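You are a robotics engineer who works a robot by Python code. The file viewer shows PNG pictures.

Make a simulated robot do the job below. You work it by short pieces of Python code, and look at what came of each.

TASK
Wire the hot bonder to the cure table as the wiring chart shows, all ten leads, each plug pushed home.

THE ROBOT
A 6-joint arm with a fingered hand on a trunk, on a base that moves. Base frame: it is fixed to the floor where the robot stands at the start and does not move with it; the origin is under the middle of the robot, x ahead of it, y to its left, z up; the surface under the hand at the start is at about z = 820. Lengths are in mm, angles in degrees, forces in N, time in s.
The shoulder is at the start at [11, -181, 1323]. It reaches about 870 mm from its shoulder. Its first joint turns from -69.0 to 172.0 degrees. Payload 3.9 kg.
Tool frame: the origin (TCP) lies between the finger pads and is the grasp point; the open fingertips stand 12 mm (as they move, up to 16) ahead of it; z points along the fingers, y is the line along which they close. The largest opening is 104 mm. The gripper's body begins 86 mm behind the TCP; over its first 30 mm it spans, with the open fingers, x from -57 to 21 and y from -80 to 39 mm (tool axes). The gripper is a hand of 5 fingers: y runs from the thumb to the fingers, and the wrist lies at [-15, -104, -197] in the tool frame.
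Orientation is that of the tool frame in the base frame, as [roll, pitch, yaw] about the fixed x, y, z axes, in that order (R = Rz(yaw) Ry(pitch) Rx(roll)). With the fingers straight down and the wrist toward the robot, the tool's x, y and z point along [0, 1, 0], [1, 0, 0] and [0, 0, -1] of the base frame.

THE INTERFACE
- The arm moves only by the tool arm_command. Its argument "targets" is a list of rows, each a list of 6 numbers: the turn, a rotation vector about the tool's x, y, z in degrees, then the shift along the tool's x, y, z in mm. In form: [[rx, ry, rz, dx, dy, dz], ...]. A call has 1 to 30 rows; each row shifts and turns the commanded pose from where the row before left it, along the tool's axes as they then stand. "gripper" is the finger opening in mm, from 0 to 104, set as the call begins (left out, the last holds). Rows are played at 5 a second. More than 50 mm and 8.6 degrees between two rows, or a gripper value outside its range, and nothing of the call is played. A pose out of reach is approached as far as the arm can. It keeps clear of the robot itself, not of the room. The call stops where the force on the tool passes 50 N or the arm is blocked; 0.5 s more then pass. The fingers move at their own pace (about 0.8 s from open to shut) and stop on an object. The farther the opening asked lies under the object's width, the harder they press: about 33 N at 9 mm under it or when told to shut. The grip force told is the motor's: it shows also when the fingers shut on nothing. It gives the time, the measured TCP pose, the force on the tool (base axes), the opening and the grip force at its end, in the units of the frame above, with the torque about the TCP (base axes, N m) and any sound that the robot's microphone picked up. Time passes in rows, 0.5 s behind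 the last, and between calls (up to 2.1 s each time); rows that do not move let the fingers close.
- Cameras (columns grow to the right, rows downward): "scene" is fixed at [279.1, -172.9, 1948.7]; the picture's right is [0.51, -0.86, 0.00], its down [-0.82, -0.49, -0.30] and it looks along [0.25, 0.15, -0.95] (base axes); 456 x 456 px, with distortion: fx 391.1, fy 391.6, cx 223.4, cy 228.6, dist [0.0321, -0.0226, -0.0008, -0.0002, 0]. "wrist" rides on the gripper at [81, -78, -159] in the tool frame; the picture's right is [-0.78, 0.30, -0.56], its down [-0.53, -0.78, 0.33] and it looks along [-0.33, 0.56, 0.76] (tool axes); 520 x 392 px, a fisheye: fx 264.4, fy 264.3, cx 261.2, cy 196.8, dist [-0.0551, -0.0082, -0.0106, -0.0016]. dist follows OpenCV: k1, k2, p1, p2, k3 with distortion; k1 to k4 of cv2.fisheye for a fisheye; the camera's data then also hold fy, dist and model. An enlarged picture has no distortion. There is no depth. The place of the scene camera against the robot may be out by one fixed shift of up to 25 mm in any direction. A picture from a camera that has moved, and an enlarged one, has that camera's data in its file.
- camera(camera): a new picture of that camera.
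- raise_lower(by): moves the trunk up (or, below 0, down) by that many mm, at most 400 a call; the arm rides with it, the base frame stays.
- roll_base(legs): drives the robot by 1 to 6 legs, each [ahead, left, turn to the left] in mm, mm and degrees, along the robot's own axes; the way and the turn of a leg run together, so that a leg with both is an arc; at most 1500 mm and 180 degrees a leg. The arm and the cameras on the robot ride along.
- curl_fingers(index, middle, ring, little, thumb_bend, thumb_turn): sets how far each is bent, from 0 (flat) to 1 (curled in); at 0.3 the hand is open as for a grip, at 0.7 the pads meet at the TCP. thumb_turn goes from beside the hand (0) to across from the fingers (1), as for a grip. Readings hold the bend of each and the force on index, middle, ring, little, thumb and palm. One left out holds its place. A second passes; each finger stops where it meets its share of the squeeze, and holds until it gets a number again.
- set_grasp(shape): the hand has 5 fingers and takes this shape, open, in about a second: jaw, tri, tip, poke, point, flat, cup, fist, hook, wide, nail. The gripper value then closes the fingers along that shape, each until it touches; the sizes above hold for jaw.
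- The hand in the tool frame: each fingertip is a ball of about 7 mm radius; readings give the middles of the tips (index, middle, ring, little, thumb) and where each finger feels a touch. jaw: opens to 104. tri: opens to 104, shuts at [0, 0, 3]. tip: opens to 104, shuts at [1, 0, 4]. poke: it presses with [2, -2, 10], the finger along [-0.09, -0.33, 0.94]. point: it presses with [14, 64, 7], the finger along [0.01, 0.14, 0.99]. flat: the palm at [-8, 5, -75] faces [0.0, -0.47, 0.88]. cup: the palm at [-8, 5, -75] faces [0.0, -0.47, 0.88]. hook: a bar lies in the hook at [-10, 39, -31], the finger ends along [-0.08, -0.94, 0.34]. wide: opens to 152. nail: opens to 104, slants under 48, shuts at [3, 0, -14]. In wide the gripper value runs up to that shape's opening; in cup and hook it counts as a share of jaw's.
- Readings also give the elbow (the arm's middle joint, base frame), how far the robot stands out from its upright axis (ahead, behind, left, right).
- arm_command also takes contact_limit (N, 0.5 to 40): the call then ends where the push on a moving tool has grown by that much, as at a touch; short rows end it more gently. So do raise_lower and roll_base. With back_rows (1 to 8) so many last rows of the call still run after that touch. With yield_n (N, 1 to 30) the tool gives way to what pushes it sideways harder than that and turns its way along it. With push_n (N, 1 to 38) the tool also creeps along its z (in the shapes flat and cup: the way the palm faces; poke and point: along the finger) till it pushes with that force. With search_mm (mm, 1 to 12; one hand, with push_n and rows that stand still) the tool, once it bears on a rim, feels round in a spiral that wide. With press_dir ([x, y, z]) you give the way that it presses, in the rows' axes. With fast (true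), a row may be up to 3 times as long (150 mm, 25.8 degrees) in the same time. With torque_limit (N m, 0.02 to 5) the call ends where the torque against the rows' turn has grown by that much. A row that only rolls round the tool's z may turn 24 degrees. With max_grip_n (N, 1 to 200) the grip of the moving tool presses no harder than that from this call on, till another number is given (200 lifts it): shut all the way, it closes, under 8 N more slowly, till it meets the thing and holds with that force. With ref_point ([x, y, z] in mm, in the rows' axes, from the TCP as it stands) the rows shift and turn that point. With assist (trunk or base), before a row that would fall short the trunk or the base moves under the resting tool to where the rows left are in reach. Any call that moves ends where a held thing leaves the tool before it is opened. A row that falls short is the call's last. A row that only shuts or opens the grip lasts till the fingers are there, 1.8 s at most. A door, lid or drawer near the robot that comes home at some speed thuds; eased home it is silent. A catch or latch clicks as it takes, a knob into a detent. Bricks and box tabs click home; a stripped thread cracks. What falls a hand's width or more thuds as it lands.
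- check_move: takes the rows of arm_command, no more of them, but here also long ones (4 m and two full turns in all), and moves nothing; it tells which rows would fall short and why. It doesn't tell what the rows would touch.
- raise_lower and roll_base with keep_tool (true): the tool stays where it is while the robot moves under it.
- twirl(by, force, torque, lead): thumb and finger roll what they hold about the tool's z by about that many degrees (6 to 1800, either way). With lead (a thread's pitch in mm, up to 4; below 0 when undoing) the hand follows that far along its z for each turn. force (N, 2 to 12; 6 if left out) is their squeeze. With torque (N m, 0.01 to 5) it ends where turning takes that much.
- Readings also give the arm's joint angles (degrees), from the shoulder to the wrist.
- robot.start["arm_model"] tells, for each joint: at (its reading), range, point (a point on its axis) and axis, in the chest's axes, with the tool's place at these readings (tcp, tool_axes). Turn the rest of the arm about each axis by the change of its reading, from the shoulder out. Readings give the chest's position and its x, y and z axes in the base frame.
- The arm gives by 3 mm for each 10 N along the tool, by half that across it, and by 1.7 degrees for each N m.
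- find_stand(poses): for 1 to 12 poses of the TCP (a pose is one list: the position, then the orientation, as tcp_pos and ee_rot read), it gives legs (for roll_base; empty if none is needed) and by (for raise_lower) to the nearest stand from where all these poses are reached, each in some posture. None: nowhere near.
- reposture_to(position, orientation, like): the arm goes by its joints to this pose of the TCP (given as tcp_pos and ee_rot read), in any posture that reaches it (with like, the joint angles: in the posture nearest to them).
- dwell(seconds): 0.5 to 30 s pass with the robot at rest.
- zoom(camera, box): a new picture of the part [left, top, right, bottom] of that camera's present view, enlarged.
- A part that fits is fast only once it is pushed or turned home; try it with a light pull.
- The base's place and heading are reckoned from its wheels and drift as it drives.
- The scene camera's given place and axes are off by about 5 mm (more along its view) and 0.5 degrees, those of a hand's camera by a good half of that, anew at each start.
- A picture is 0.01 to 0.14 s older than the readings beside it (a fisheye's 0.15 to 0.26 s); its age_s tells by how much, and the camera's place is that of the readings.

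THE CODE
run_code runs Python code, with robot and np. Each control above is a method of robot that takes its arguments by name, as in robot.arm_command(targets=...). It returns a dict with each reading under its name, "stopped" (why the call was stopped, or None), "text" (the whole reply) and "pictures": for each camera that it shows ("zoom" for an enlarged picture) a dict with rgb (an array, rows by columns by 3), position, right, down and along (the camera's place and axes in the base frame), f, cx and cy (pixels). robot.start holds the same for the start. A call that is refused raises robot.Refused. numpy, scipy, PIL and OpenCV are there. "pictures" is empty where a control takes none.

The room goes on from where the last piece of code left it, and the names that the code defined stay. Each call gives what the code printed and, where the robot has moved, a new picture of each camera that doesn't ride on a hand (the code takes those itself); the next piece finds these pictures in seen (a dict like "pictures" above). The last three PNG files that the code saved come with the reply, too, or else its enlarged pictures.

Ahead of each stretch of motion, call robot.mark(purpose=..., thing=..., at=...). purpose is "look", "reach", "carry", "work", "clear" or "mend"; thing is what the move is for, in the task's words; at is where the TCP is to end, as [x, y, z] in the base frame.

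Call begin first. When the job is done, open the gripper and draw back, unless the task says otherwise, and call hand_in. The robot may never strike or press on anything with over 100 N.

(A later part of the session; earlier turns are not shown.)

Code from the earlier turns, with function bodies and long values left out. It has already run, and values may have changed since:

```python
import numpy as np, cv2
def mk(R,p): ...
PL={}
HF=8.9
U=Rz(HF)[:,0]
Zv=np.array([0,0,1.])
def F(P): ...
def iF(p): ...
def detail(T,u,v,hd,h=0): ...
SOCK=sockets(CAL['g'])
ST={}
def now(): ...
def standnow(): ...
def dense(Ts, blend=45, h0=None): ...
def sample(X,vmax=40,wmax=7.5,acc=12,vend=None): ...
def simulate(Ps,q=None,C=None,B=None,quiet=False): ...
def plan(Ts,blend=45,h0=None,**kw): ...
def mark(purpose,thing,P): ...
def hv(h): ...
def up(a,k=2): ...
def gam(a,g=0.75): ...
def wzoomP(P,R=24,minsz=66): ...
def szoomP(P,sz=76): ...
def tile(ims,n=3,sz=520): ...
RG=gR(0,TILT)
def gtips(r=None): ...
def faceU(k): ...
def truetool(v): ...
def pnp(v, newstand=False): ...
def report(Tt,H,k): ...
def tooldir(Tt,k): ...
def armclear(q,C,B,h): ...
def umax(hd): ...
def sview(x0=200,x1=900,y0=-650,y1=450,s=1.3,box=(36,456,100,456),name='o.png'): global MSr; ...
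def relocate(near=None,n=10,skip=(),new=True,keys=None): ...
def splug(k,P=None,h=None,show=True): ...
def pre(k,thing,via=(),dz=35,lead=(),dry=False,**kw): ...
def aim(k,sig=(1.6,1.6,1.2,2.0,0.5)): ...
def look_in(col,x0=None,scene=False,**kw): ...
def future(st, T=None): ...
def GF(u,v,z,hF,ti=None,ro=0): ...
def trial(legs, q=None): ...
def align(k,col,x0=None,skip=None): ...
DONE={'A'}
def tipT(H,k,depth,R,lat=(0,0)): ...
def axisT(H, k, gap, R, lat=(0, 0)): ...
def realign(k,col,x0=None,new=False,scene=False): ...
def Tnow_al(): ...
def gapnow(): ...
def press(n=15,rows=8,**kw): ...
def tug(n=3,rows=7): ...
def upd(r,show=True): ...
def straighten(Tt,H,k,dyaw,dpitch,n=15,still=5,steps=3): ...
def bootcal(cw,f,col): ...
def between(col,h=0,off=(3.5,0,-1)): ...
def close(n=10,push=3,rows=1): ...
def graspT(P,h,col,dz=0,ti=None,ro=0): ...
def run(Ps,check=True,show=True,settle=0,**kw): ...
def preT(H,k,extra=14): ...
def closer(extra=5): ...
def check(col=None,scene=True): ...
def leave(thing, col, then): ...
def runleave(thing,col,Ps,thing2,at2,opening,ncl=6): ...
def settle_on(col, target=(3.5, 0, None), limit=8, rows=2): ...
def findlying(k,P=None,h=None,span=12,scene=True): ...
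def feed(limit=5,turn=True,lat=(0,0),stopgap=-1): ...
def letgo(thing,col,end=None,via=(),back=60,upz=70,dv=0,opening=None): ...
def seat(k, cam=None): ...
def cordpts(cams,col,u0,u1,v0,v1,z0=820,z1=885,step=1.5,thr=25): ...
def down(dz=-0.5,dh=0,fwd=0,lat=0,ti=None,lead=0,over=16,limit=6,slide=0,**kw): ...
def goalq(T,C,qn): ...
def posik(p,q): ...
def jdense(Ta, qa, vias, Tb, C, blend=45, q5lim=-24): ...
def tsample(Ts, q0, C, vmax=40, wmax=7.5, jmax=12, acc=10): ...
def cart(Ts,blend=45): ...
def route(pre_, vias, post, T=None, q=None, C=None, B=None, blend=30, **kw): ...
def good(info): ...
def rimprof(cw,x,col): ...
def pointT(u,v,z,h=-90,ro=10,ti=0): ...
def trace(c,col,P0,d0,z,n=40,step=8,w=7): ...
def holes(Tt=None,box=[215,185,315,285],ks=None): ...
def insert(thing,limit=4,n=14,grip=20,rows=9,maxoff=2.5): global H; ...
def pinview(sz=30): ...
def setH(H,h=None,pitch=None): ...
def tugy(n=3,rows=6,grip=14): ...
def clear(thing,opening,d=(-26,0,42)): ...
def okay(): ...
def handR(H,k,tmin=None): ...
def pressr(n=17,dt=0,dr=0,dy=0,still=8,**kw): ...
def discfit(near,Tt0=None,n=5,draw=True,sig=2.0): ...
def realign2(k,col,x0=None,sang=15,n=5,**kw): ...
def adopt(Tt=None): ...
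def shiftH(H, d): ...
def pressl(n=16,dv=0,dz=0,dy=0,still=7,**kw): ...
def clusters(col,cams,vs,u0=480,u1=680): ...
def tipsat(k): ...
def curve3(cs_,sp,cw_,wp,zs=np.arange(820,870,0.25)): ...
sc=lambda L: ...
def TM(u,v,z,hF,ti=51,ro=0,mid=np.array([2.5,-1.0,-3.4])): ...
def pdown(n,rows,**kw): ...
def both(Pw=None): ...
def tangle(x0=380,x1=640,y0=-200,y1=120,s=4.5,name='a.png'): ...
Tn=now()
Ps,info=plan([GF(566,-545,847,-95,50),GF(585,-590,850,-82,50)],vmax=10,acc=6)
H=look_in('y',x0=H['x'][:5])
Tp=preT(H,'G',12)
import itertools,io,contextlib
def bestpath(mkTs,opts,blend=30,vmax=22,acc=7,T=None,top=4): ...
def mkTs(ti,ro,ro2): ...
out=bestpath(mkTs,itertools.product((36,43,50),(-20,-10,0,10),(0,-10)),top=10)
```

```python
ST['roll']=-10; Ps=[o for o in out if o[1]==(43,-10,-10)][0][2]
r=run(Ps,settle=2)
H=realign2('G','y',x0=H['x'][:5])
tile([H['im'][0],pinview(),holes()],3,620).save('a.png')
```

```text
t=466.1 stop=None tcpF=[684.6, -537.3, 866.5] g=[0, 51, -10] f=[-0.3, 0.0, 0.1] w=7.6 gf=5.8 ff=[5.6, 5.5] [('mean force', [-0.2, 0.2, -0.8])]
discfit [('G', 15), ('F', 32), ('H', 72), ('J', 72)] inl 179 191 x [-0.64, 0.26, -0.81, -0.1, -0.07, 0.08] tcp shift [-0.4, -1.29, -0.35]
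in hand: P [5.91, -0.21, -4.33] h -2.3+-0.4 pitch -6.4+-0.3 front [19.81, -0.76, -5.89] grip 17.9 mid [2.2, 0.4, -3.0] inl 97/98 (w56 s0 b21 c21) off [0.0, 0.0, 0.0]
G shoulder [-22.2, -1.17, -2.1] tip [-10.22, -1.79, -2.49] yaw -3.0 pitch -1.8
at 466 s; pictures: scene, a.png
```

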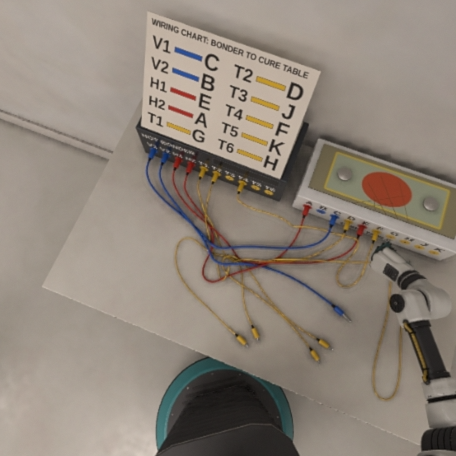

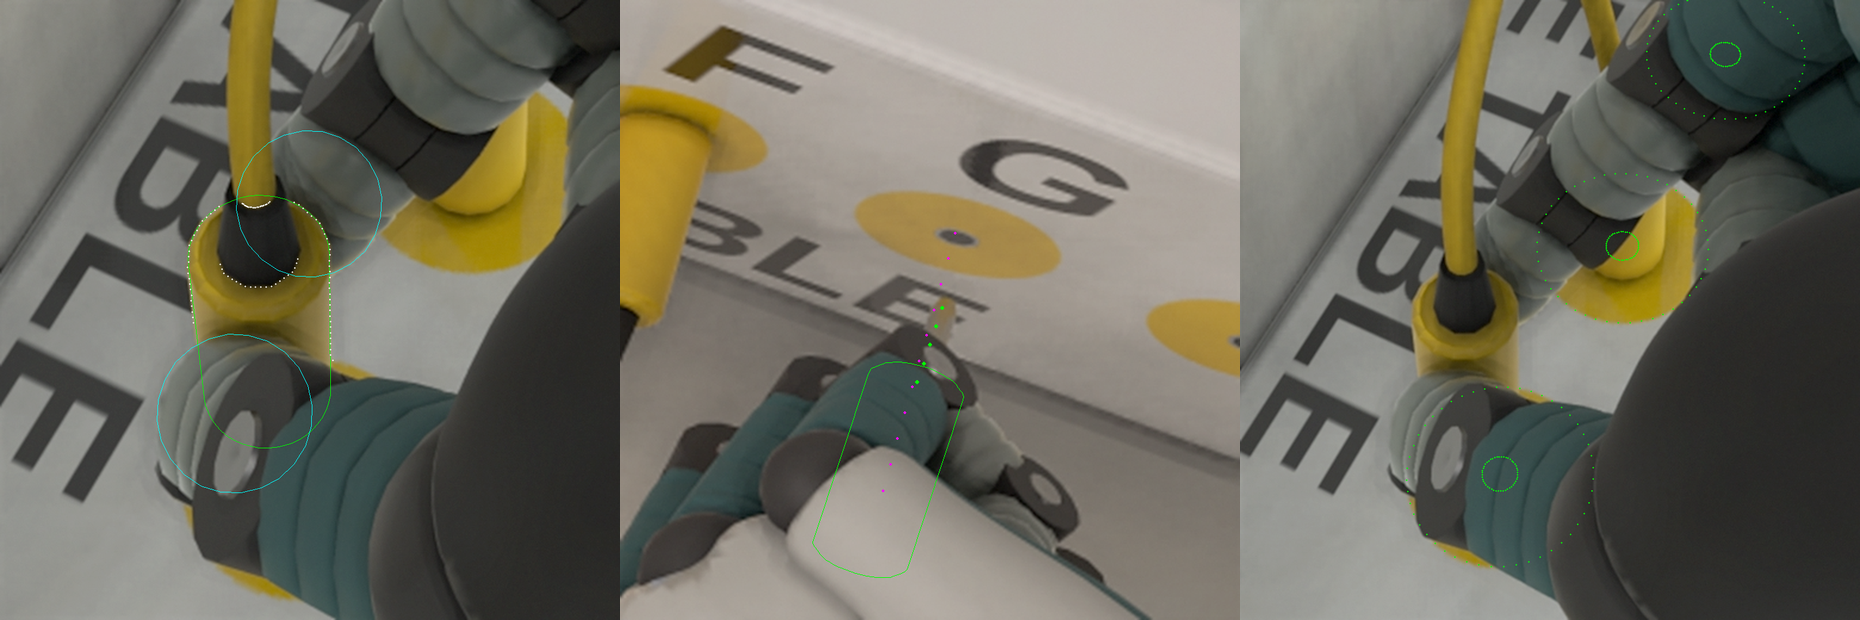

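```python
k,H,Tt,r0=ST['al']
mark('work','yellow plug into socket G',axisT(H,k,0,handR(H,k))[:3,3]); closer(4.5)
H=realign2('G','y',x0=H['x'][:5])
tile([H['im'][0],pinview(),holes()],3,620).save('a.png')
```

```text
t=467.6 stop=None tcpF=[692.1, -536.7, 868.0] g=[3, 53, -10] f=[-0.6, 0.1, -0.5] w=7.9 gf=6.1 ff=[5.7, 5.3] [('mean force', [-0.5, 0.4, -0.1])]
discfit [('G', 24), ('F', 35), ('H', 72), ('J', 72)] inl 200 203 x [0.05, -0.29, -1.49, -0.08, 0.03, 0.09] tcp shift [-1.21, -0.81, 0.51]
in hand: P [5.7, -0.73, -4.29] h -5.4+-0.5 pitch -7.7+-0.3 front [19.52, -2.03, -6.18] grip 17.8 mid [2.2, 0.4, -3.0] inl 95/96 (w54 s0 b21 c21) off [-0.0, 0.0, -0.0]
G shoulder [-15.72, -1.65, -0.76] tip [-3.74, -2.21, -0.9] yaw -2.6 pitch -0.6
at 468 s; pictures: scene, a.png
```

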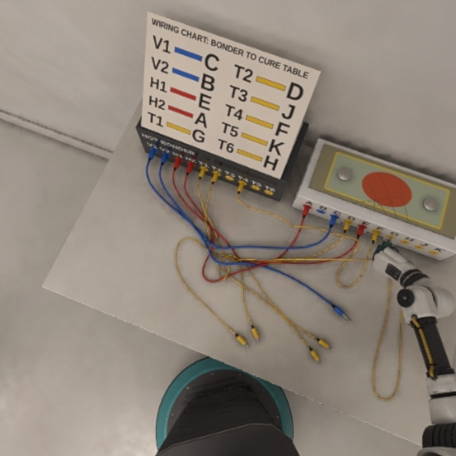

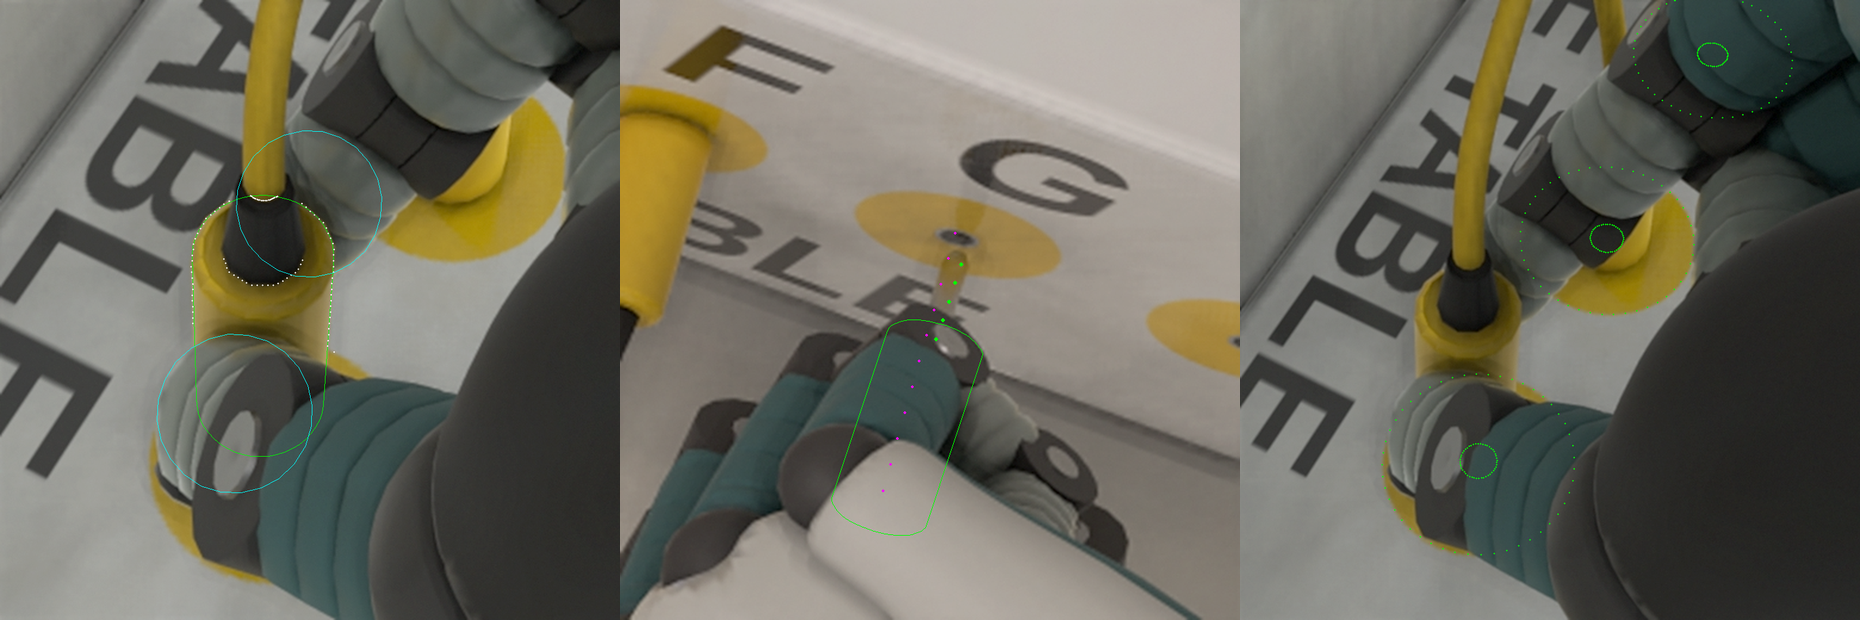

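```python
H=setH(H,h=-3.4)
g=feed(limit=4)
H=realign2('G','y',x0=H['x'][:5])
tile([H['im'][0],pinview(),up(gam(szoomP(SOCK['G']-5*U,16)['rgb']))],3,620).save('a.png')
```

```text
G shoulder [-15.7, -0.72, -0.92] tip [-3.7, -0.87, -1.12] yaw -0.7 pitch -1.0
t=469.6 stop=stopped in row 6: the force on the tool changed by as much as was asked; th tcpF=[698.9, -537.6, 868.9] g=[5, 54, -10] f=[0.7, 1.0, -1.4] w=8.2 gf=11.2 ff=[10.3, 9.4] 
gap by the hand 8.8  pinch off axis -1.4 0.3
discfit [('G', 32), ('F', 29), ('H', 72), ('E', 8), ('J', 72)] inl 210 213 x [-0.32, 0.98, 0.19, -0.13, -0.09, 0.02] tcp shift [1.02, -1.17, -0.05]
in hand: P [5.08, -0.1, -3.96] h -5.2+-0.5 pitch -8.4+-0.3 front [18.87, -1.34, -6.01] grip 17.7 mid [1.7, 0.7, -2.4] inl 93/96 (w54 s0 b21 c21) off [-0.0, -0.0, 0.0]
G shoulder [-7.81, -0.32, 0.32] tip [4.19, -0.47, 0.22] yaw -0.7 pitch -0.5
at 470 s; pictures: scene, a.png
```

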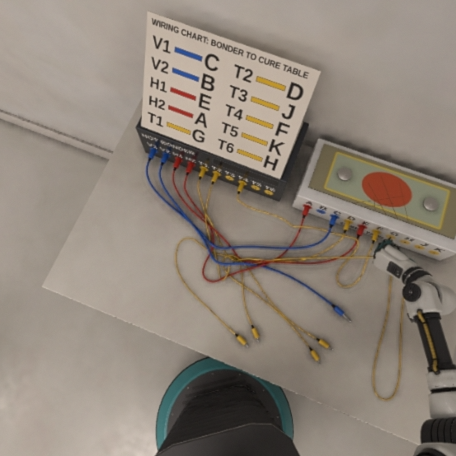

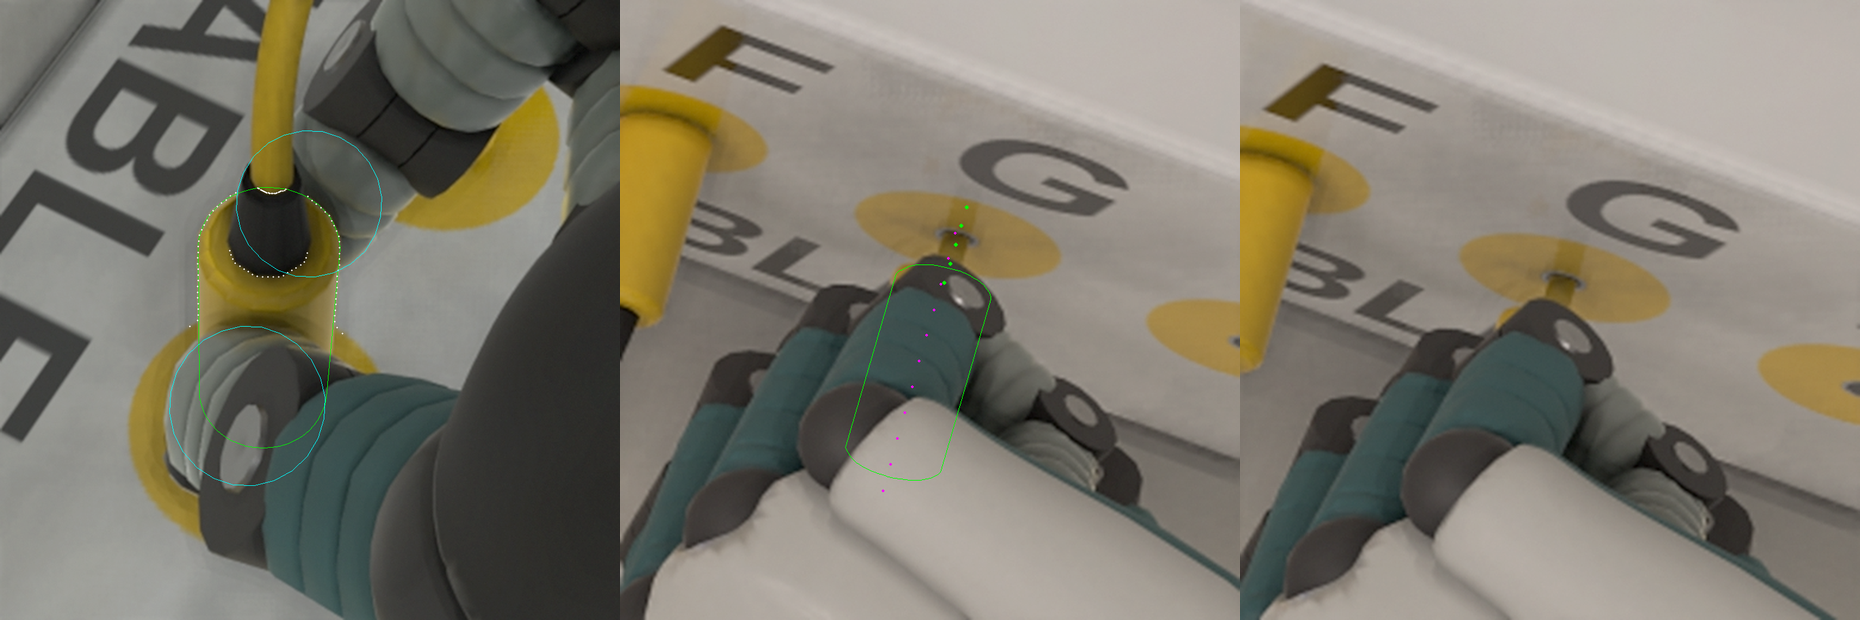

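```python
r=press(16,12,max_grip_n=23)
tile([pinview(),up(gam(wzoomP(SOCK['G']-15*U,R=35)['rgb']))],2,700).save('a.png')
```

```text
t=472.3 stop=None tcpF=[709.7, -537.1, 868.5] g=[5, 54, -10] f=[-15.0, 1.2, 0.8] w=7.4 gf=22.7 ff=[24.0, 24.3] [('mean force', [-10.5, 0.7, 0.6]), ('heard', 'snap')]
gap by the hand -2.9  pinch off axis 0.3 0.1
at 472 s; pictures: scene, a.png
```

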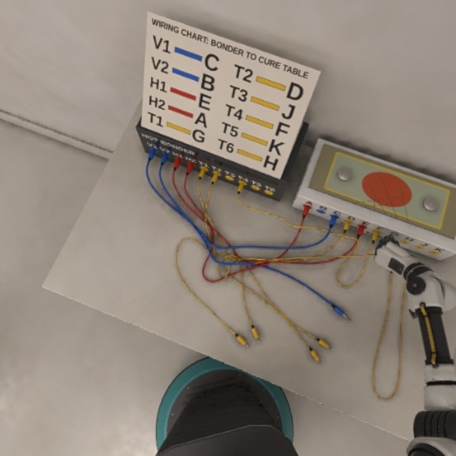

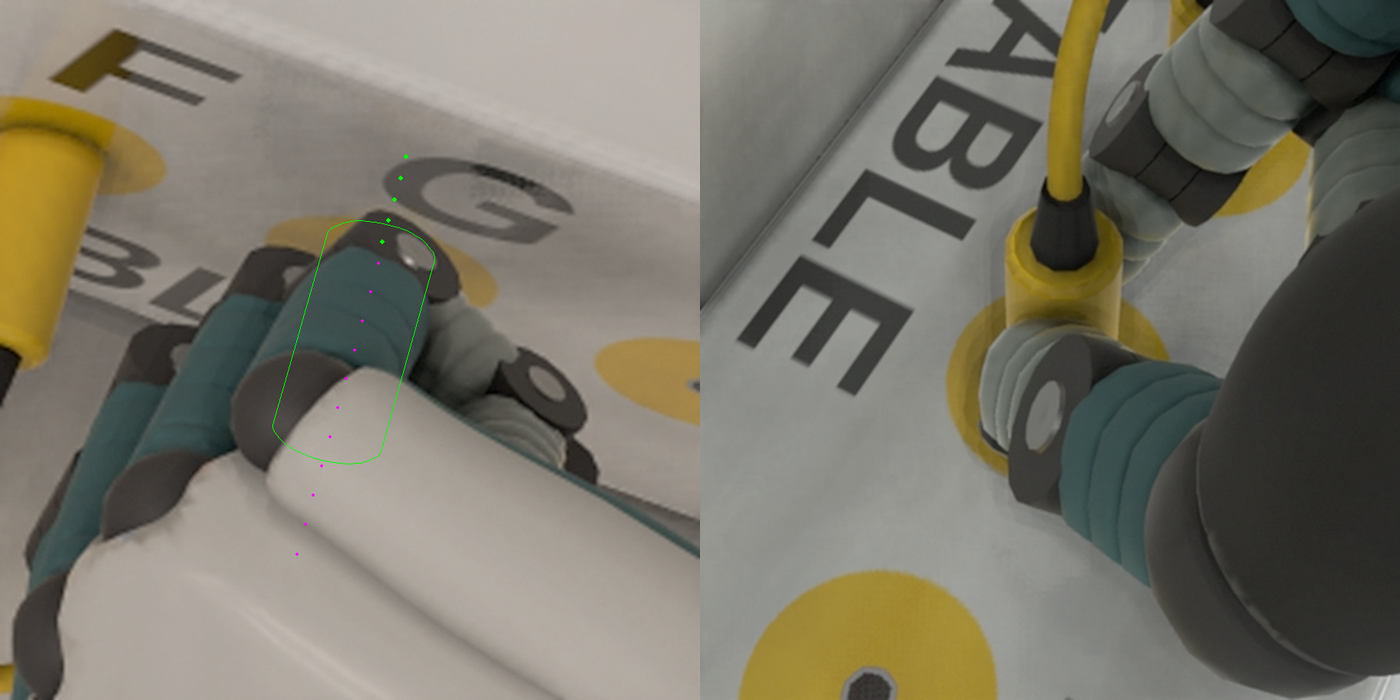

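```python
r=tugy(n=2.2); H2_=realign2('G','y',x0=H['x'][:5])
P,h=PL['y3b']; P=np.r_[P[:2],826.6]; PL['y3b']=(P,h); print(F(P),h-HF)
T=now(); Tpre=graspT(P,h,'y',dz=34,ti=51)
Ts=[mk(T[:3,:3],T[:3,3]-10*U+20*Zv),GF(678,-560,903,5,52,-6),GF(660,-612,890,6,51,-2),Tpre]
Ps=[T,T]+sample(dense([T]+Ts,blend=20),vmax=28,acc=9); info=simulate(Ps); print(good(info)); print(detail(graspT(P,h,'y',-1.5,51),*standnow()))
```

```text
t=474.0 stop=None tcpF=[706.1, -536.6, 867.4] g=[5, 54, -10] f=[2.6, 0.4, -0.7] w=7.2 gf=14.9 ff=[13.3, 12.0] [('mean force', [1.4, 0.4, 0.2])]
gap by the hand 0.6  pinch off axis 0.8 -1.0
discfit [('G', 43), ('F', 32), ('H', 72), ('J', 72)] inl 207 219 x [1.14, 0.96, 1.01, -0.09, -0.01, 0.03] tcp shift [1.5, 0.22, 1.18]
in hand: P [3.62, -0.8, -6.01] h -4.6+-0.5 pitch -13.1+-0.6 front [17.22, -1.88, -9.18] grip 15.6 mid [3.0, -0.7, -1.5] inl 62/82 (w40 s0 b21 c21) off [-0.0, -0.0, -0.0]
G shoulder [-1.46, -1.84, -1.87] tip [10.5, -2.01, -2.91] yaw -0.8 pitch -5.0
[ 666.8 -622.3  826.6] 5.587035849627375
sim n=10 err 0.0 dq 22 col 177 tb 104 bx 57 |q5| 24 jm [49, 75, 55, 20, 74, 18] end [-9, 64, 57, 141, -41, -154]
True
m 14 q [2, 56, 44, 133, -49, -158] col 186 tb 69 bx 94
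at 474 s; pictures: scene, 2071_zoom.png, 2072_zoom.png, 2073_zoom.png
```

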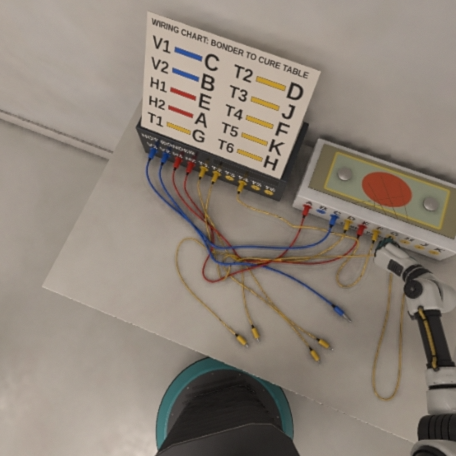

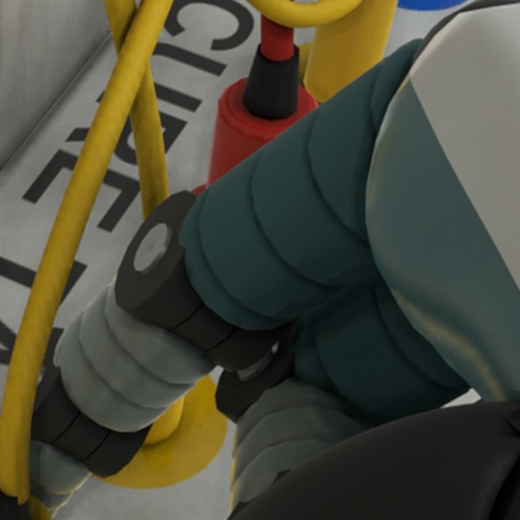

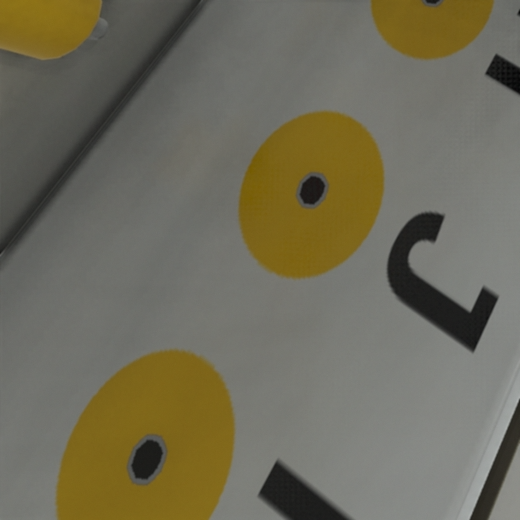

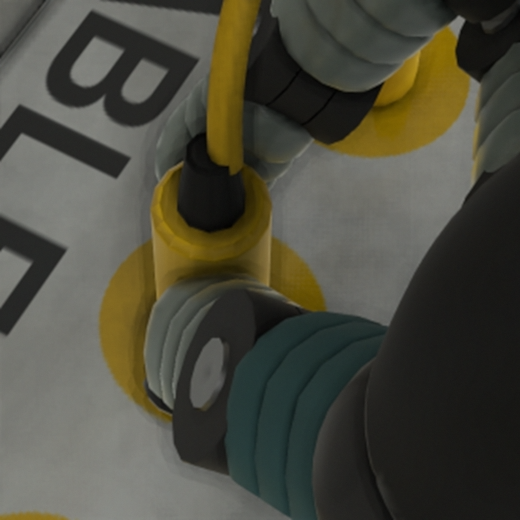

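```python
DONE.add('G'); mark('clear','yellow plug in G',Ts[1][:3,3])
Ps=[T,T]+sample(dense([T]+Ts,blend=20),vmax=22,acc=8,wmax=5); info=simulate(Ps); assert good(info)
r=run(Ps,gripper=23,settle=1); mark('reach','yellow lead plug for socket J',graspT(P,h,'y',-1.5,51)[:3,3])
im=findlying('y3b',span=8)
tile([im,up(gam(szoomP(SOCK['G']-25*U,16)['rgb'])),up(gam(wzoomP(SOCK['G']-25*U,R=40)['rgb']))],3,620).save('a.png'); sview(); print(seat('G'))
```

```text
sim n=11 err 0.0 dq 19 col 177 tb 104 bx 57 |q5| 24 jm [50, 75, 55, 20, 74, 18] end [-9, 64, 57, 141, -41, -154]
t=477.2 stop=None tcpF=[660.8, -623.0, 864.4] g=[6, 51, 0] f=[-0.2, -0.7, 0.0] w=23.8 gf=0.0 ff=[0.0, 0.1] 
y3b F [ 665.9 -625.7  826.3] hF 7.7 107 107 [1.2 0.9 0.6 0.4]
G gap 0.4 side 0.1 71 84 | <PIL.Image.Image image mode=RGB size=160x160 at 0x7FA1CE631D10>
at 477 s; pictures: scene, a.png, o.png
```

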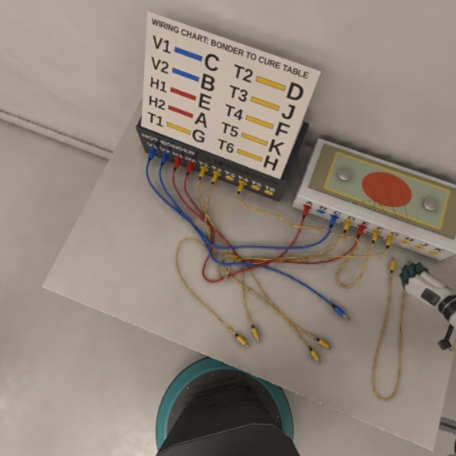

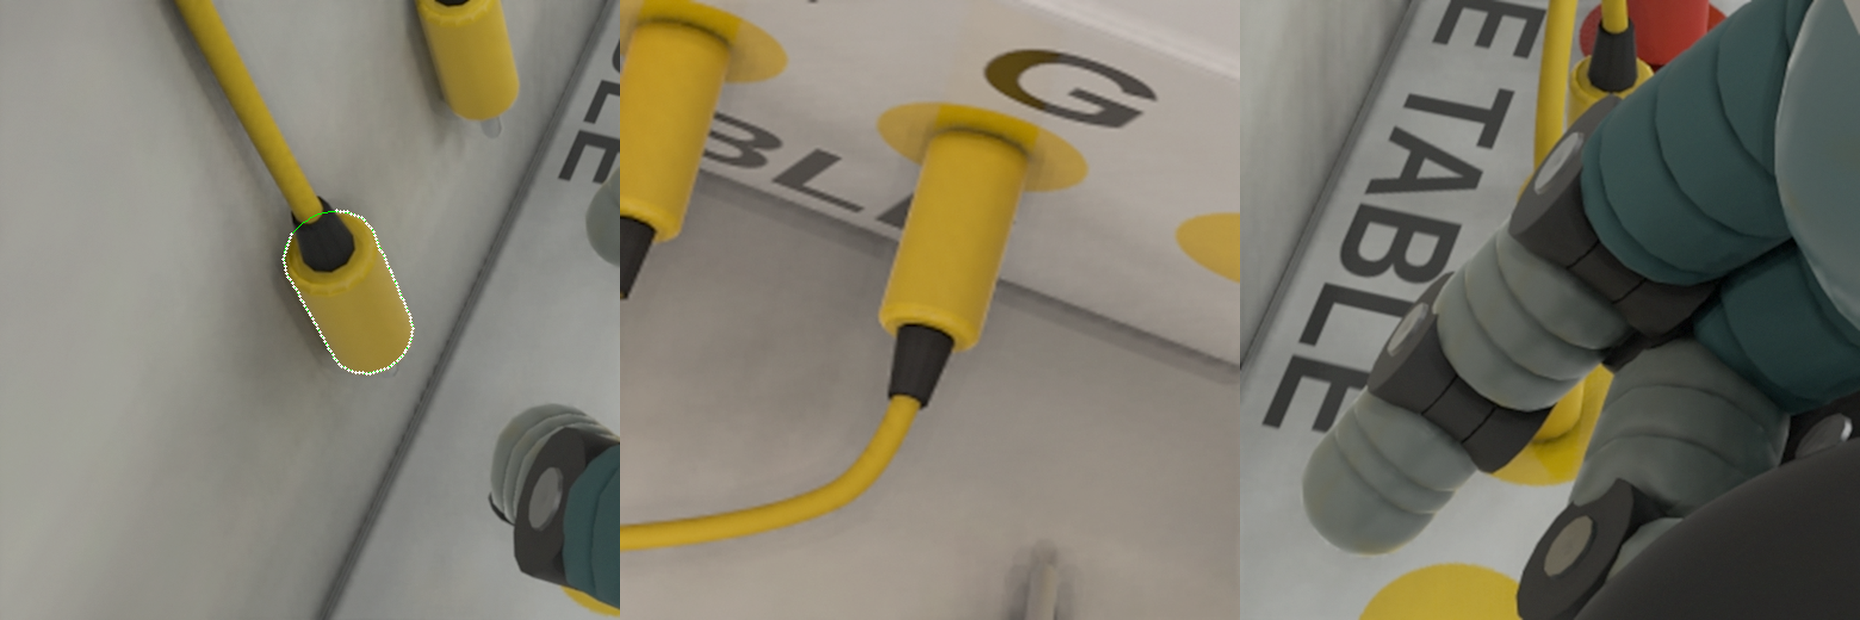

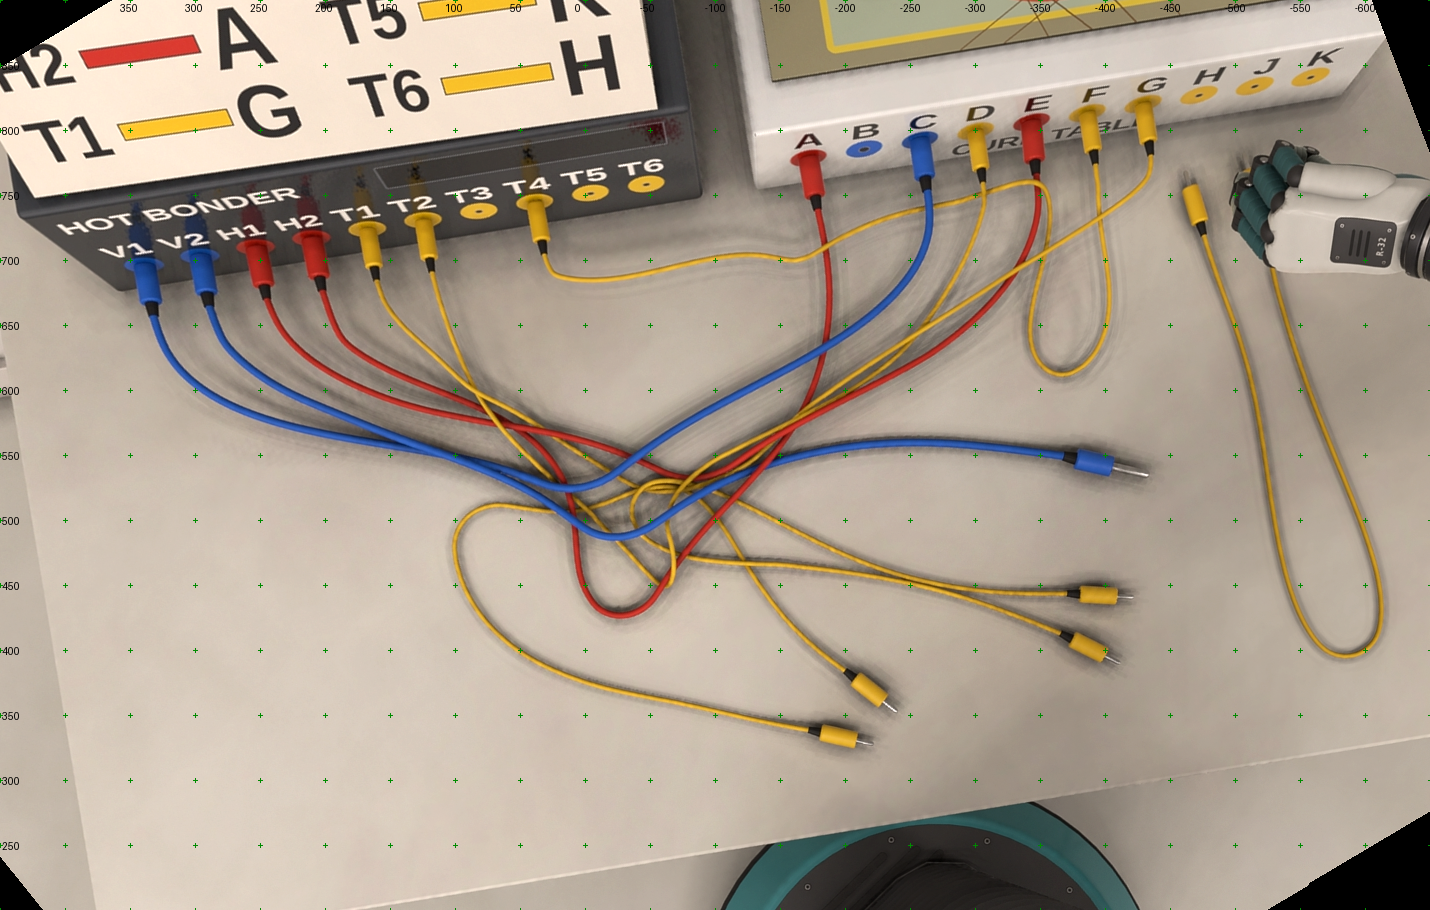

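```python
im=down(ti=51,dz=-1.5,over=14); okay(); both()
```

```text
t=479.2 stop=None tcpF=[661.7, -626.8, 830.4] g=[7, 51, 0] f=[-0.2, -0.8, 5.5] w=23.7 gf=0.2 ff=[4.0, 1.4] 
plug from between the tips [2.7, 2.8, -1.6] h 0.2 inl 91 94 tips [[-2.5, 16.2, 0.9], [-2.9, -21.8, 2.4]] [[3.0, 19.9, 12.1], None, None, None, [1.7, -23.5, 11.6]]
ok True
okay True [ 2.7  2.8 -1.6]
at 479 s; pictures: scene, a.png
```

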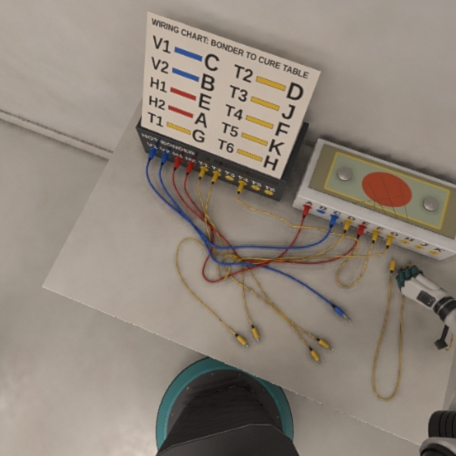

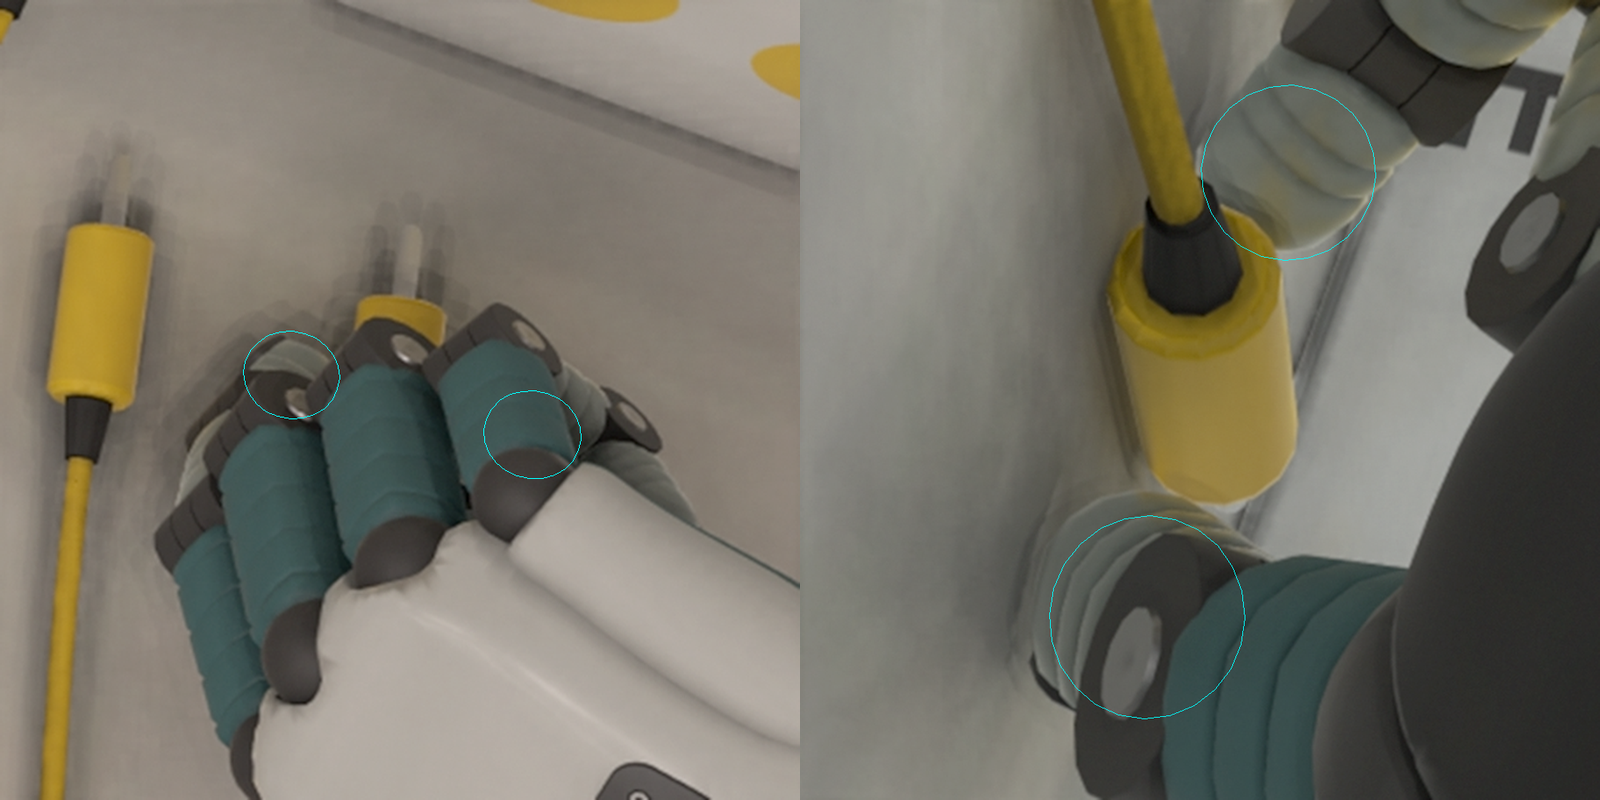

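```python
r=close(11,4,3); H=look_in('y'); gt=gtips(); dlow=H['P'][2]-(gt[0]+gt[4])[2]/2; print('below tips',dlow)
if dlow>-2.8 and H['n']>70:
    ST['roll']=-6; Tp=preT(H,'J',12); T=now()
    Ps,info=plan([mk(T[:3,:3],T[:3,3]+14*Zv),mk(Tp[:3,:3],Tp[:3,3]-12*U-8*Zv),Tp],blend=12,vmax=14,acc=5); print(detail(axisT(H,'J',-8,handR(H,'J')),*standnow()))
    assert good(info); mark('carry','yellow lead plug to socket J',Tp[:3,3]); r=run(Ps,settle=2)
    H=realign2('J','y',x0=H['x'][:5]); tile([H['im'][0],pinview(),holes()],3,620).save('a.png')
else: both()
```

```text
t=480.4 stop=None tcpF=[662.3, -625.4, 831.8] g=[8, 51, 0] f=[0.2, 2.1, 5.1] w=6.6 gf=11.5 ff=[7.1, 1.9] [('mean force', [-0.8, 1.0, 5.3])]
in hand: P [6.13, 0.11, -4.66] h 0.7+-0.4 pitch -4.3+-0.3 front [20.09, 0.28, -5.71] grip 17.8 mid [2.5, -0.3, -2.7] inl 96/98 (w56 s0 b21 c21) off [-0.0, 0.0, -0.0]
below tips -1.9161002610467337
sim n=6 err 0.0 dq 14 col 189 tb 74 bx 78 |q5| 29 jm [55, 80, 41, 30, 63, 13] end [-8, 63, 65, 123, -30, -138]
m 21 q [6, 58, 51, 114, -40, -140] col 190 tb 119 bx 47
t=482.7 stop=None tcpF=[681.6, -623.6, 867.0] g=[0, 51, -6] f=[-0.5, -0.9, 1.2] w=7.9 gf=4.8 ff=[4.5, 4.5] [('mean force', [-0.3, -0.1, -0.4])]
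discfit [('J', 9), ('H', 37), ('K', 72), ('F', 14)] inl 114 132 x [-1.7, -1.08, -0.6, 0.03, -0.06, 0.06] tcp shift [-1.27, -0.2, -1.96]
in hand: P [3.83, -1.85, -4.11] h -0.9+-0.6 pitch -4.2+-0.4 front [17.79, -2.08, -5.15] grip 16.0 mid [2.0, -1.4, -2.2] inl 83/102 (w60 s0 b21 c21) off [0.0, 0.0, 0.0]
J shoulder [-28.94, -4.87, -2.54] tip [-16.94, -5.07, -2.52] yaw -0.9 pitch 0.1
at 483 s; pictures: scene, a.png
```

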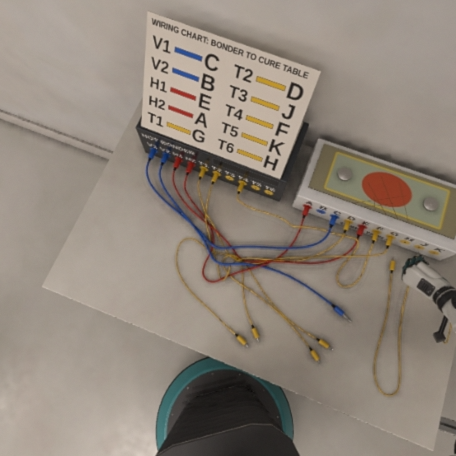

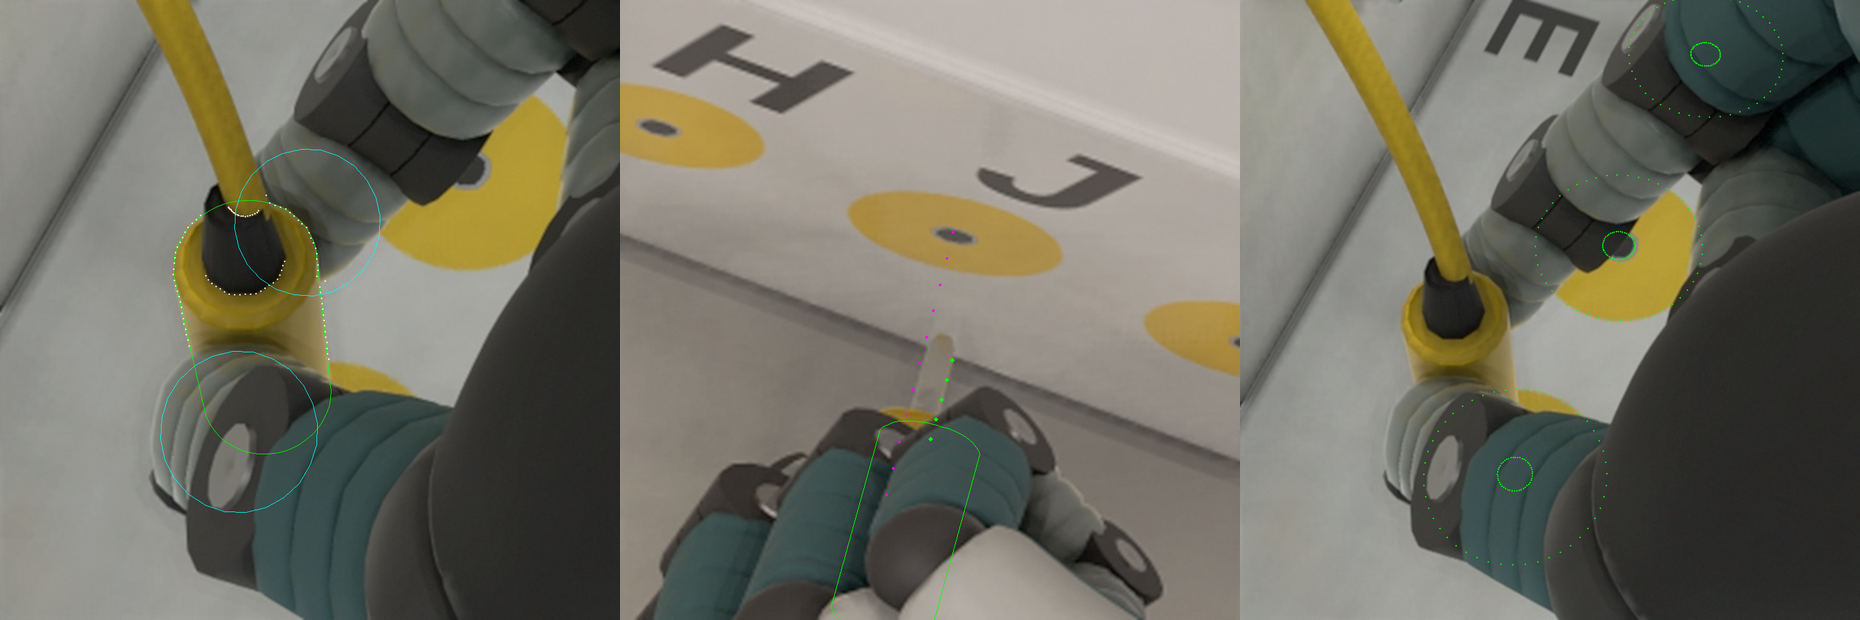

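```python
Hb=look_in('y',x0=H['x'][:5],useboot=False,sang=6); k,_,Tt,r0=ST['al']; ST['al']=(k,Hb,Tt,r0); report(Tt,Hb,k)
tile([Hb['im'][0],pinview()],2,700).save('a.png')
```

```text
in hand: P [4.03, -1.69, -4.17] h -0.7+-3.6 pitch -4.1+-1.8 front [18.0, -1.86, -5.16] grip 16.2 mid [2.0, -1.4, -2.2] inl 58/60 (w60 s0 b0 c0) off [0.0, 0.0, 0.0]
J shoulder [-28.73, -4.66, -2.56] tip [-16.73, -4.79, -2.51] yaw -0.7 pitch 0.2
at 483 s; pictures: a.png
```

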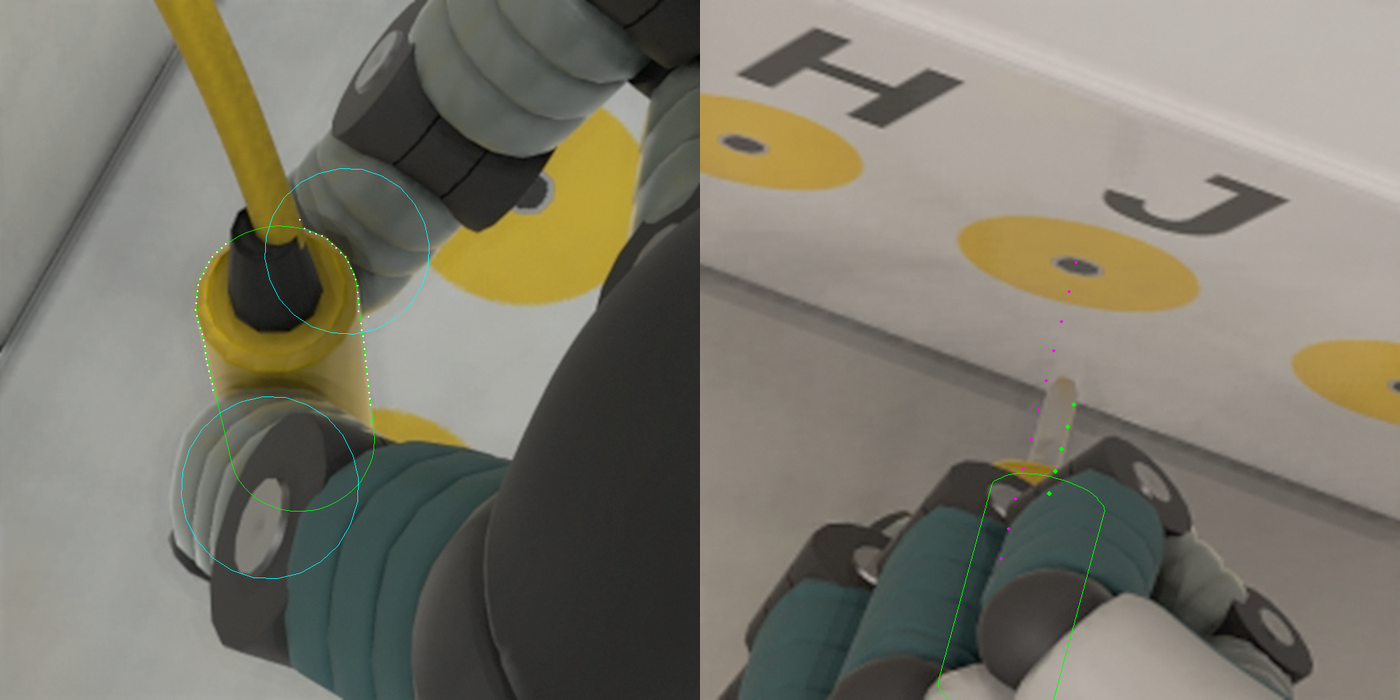

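```python
H=shiftH(Hb,2.8); k,H,Tt,r0=ST['al']
mark('work','yellow plug into socket J',axisT(H,k,0,handR(H,k))[:3,3]); closer(5.5)
H=realign2('J','y',x0=H['x'][:5])
tile([H['im'][0],pinview(),holes()],3,620).save('a.png')
```

```text
J shoulder [-26.22, -3.63, -3.26] tip [-14.22, -3.77, -3.2] yaw -0.7 pitch 0.2
t=483.6 stop=None tcpF=[690.1, -621.1, 870.7] g=[2, 51, -6] f=[-0.1, 0.5, -0.4] w=7.9 gf=4.8 ff=[4.5, 4.5] [('mean force', [-0.0, 0.1, -0.3])]
discfit [('J', 21), ('H', 30), ('K', 72), ('G', 16), ('F', 17)] inl 143 156 x [-0.53, -0.89, 0.3, 0.06, -0.0, 0.03] tcp shift [-0.44, 0.77, -0.91]
in hand: P [4.14, -1.34, -4.31] h 0.8+-0.4 pitch -4.3+-0.3 front [18.1, -1.13, -5.36] grip 16.3 mid [2.0, -1.4, -2.2] inl 100/106 (w64 s0 b21 c21) off [-0.0, -0.0, 0.0]
J shoulder [-18.99, 0.27, 1.23] tip [-7.0, 0.8, 1.12] yaw 2.5 pitch -0.5
at 484 s; pictures: scene, a.png
```

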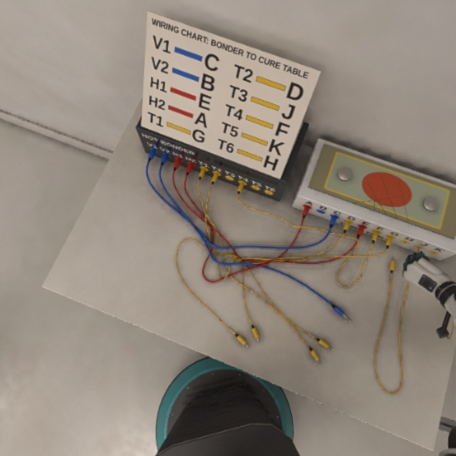

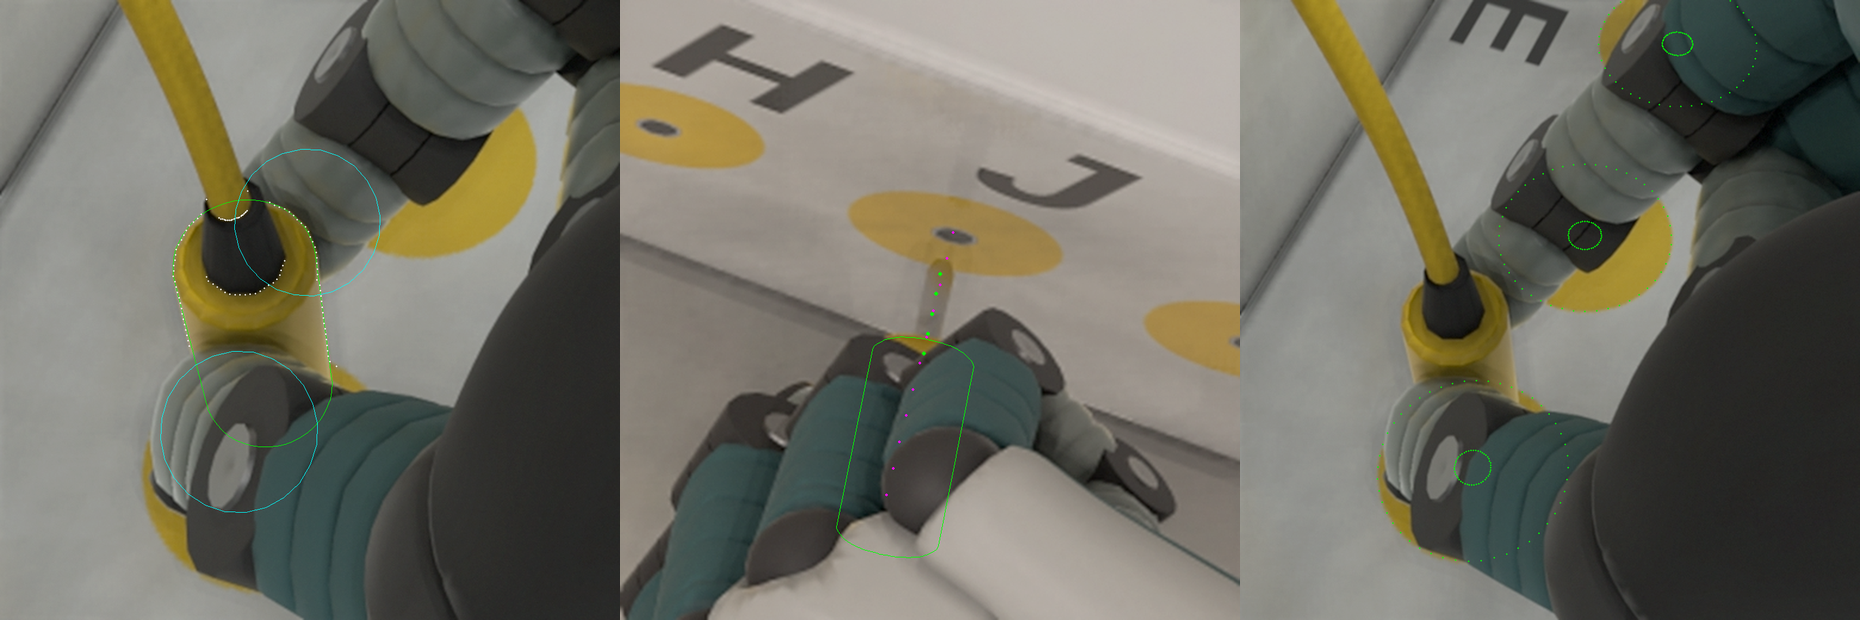

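```python
def feedpress(k,n=16,rows=12,grip=23):
    global H
    g=feed(limit=4); H=realign2(k,'y',x0=H['x'][:5]); Tt=ST['al'][2]
    sh=F((Tt@mk(RG.T,np.zeros(3))@np.r_[H['front'],1])[:3])-F(SOCK[k]); ims=[H['im'][0],pinview()]
    if -sh[0]<10 and np.hypot(sh[1],sh[2])<1.6: press(n,rows,max_grip_n=grip); ims.append(up(gam(wzoomP(SOCK[k]-15*U,R=35)['rgb'])))
    else: print('NOT PRESSED',sh)
    tile(ims,3,620).save('a.png')
feedpress('J')
```

```text
t=485.4 stop=stopped in row 6: the force on the tool changed by as much as was asked; th tcpF=[700.9, -620.4, 868.0] g=[0, 51, -6] f=[-1.0, -0.7, 0.4] w=7.6 gf=9.3 ff=[8.1, 7.9] 
gap by the hand 8.2  pinch off axis 0.2 -1.3
discfit [('J', 11), ('H', 24), ('K', 72), ('G', 18), ('F', 37)] inl 146 162 x [0.18, 1.14, -0.41, -0.15, 0.03, 0.12] tcp shift [0.58, -1.41, 0.79]
in hand: P [3.61, -1.46, -4.57] h -2.2+-0.4 pitch -2.1+-0.4 front [17.59, -1.99, -5.08] grip 15.4 mid [2.2, -1.2, -3.0] inl 87/92 (w50 s0 b21 c21) off [-0.0, -0.0, -0.0]
J shoulder [-9.75, -0.58, -0.28] tip [2.23, -0.99, 0.23] yaw -2.0 pitch 2.5
t=488.1 stop=None tcpF=[707.6, -619.2, 869.5] g=[1, 51, -6] f=[-14.7, 0.4, 2.0] w=7.2 gf=22.6 ff=[23.9, 25.0] [('mean force', [-11.2, -0.1, 1.3])]
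gap by the hand 3.0  pinch off axis 1.0 0.5
at 488 s; pictures: scene, a.png
```

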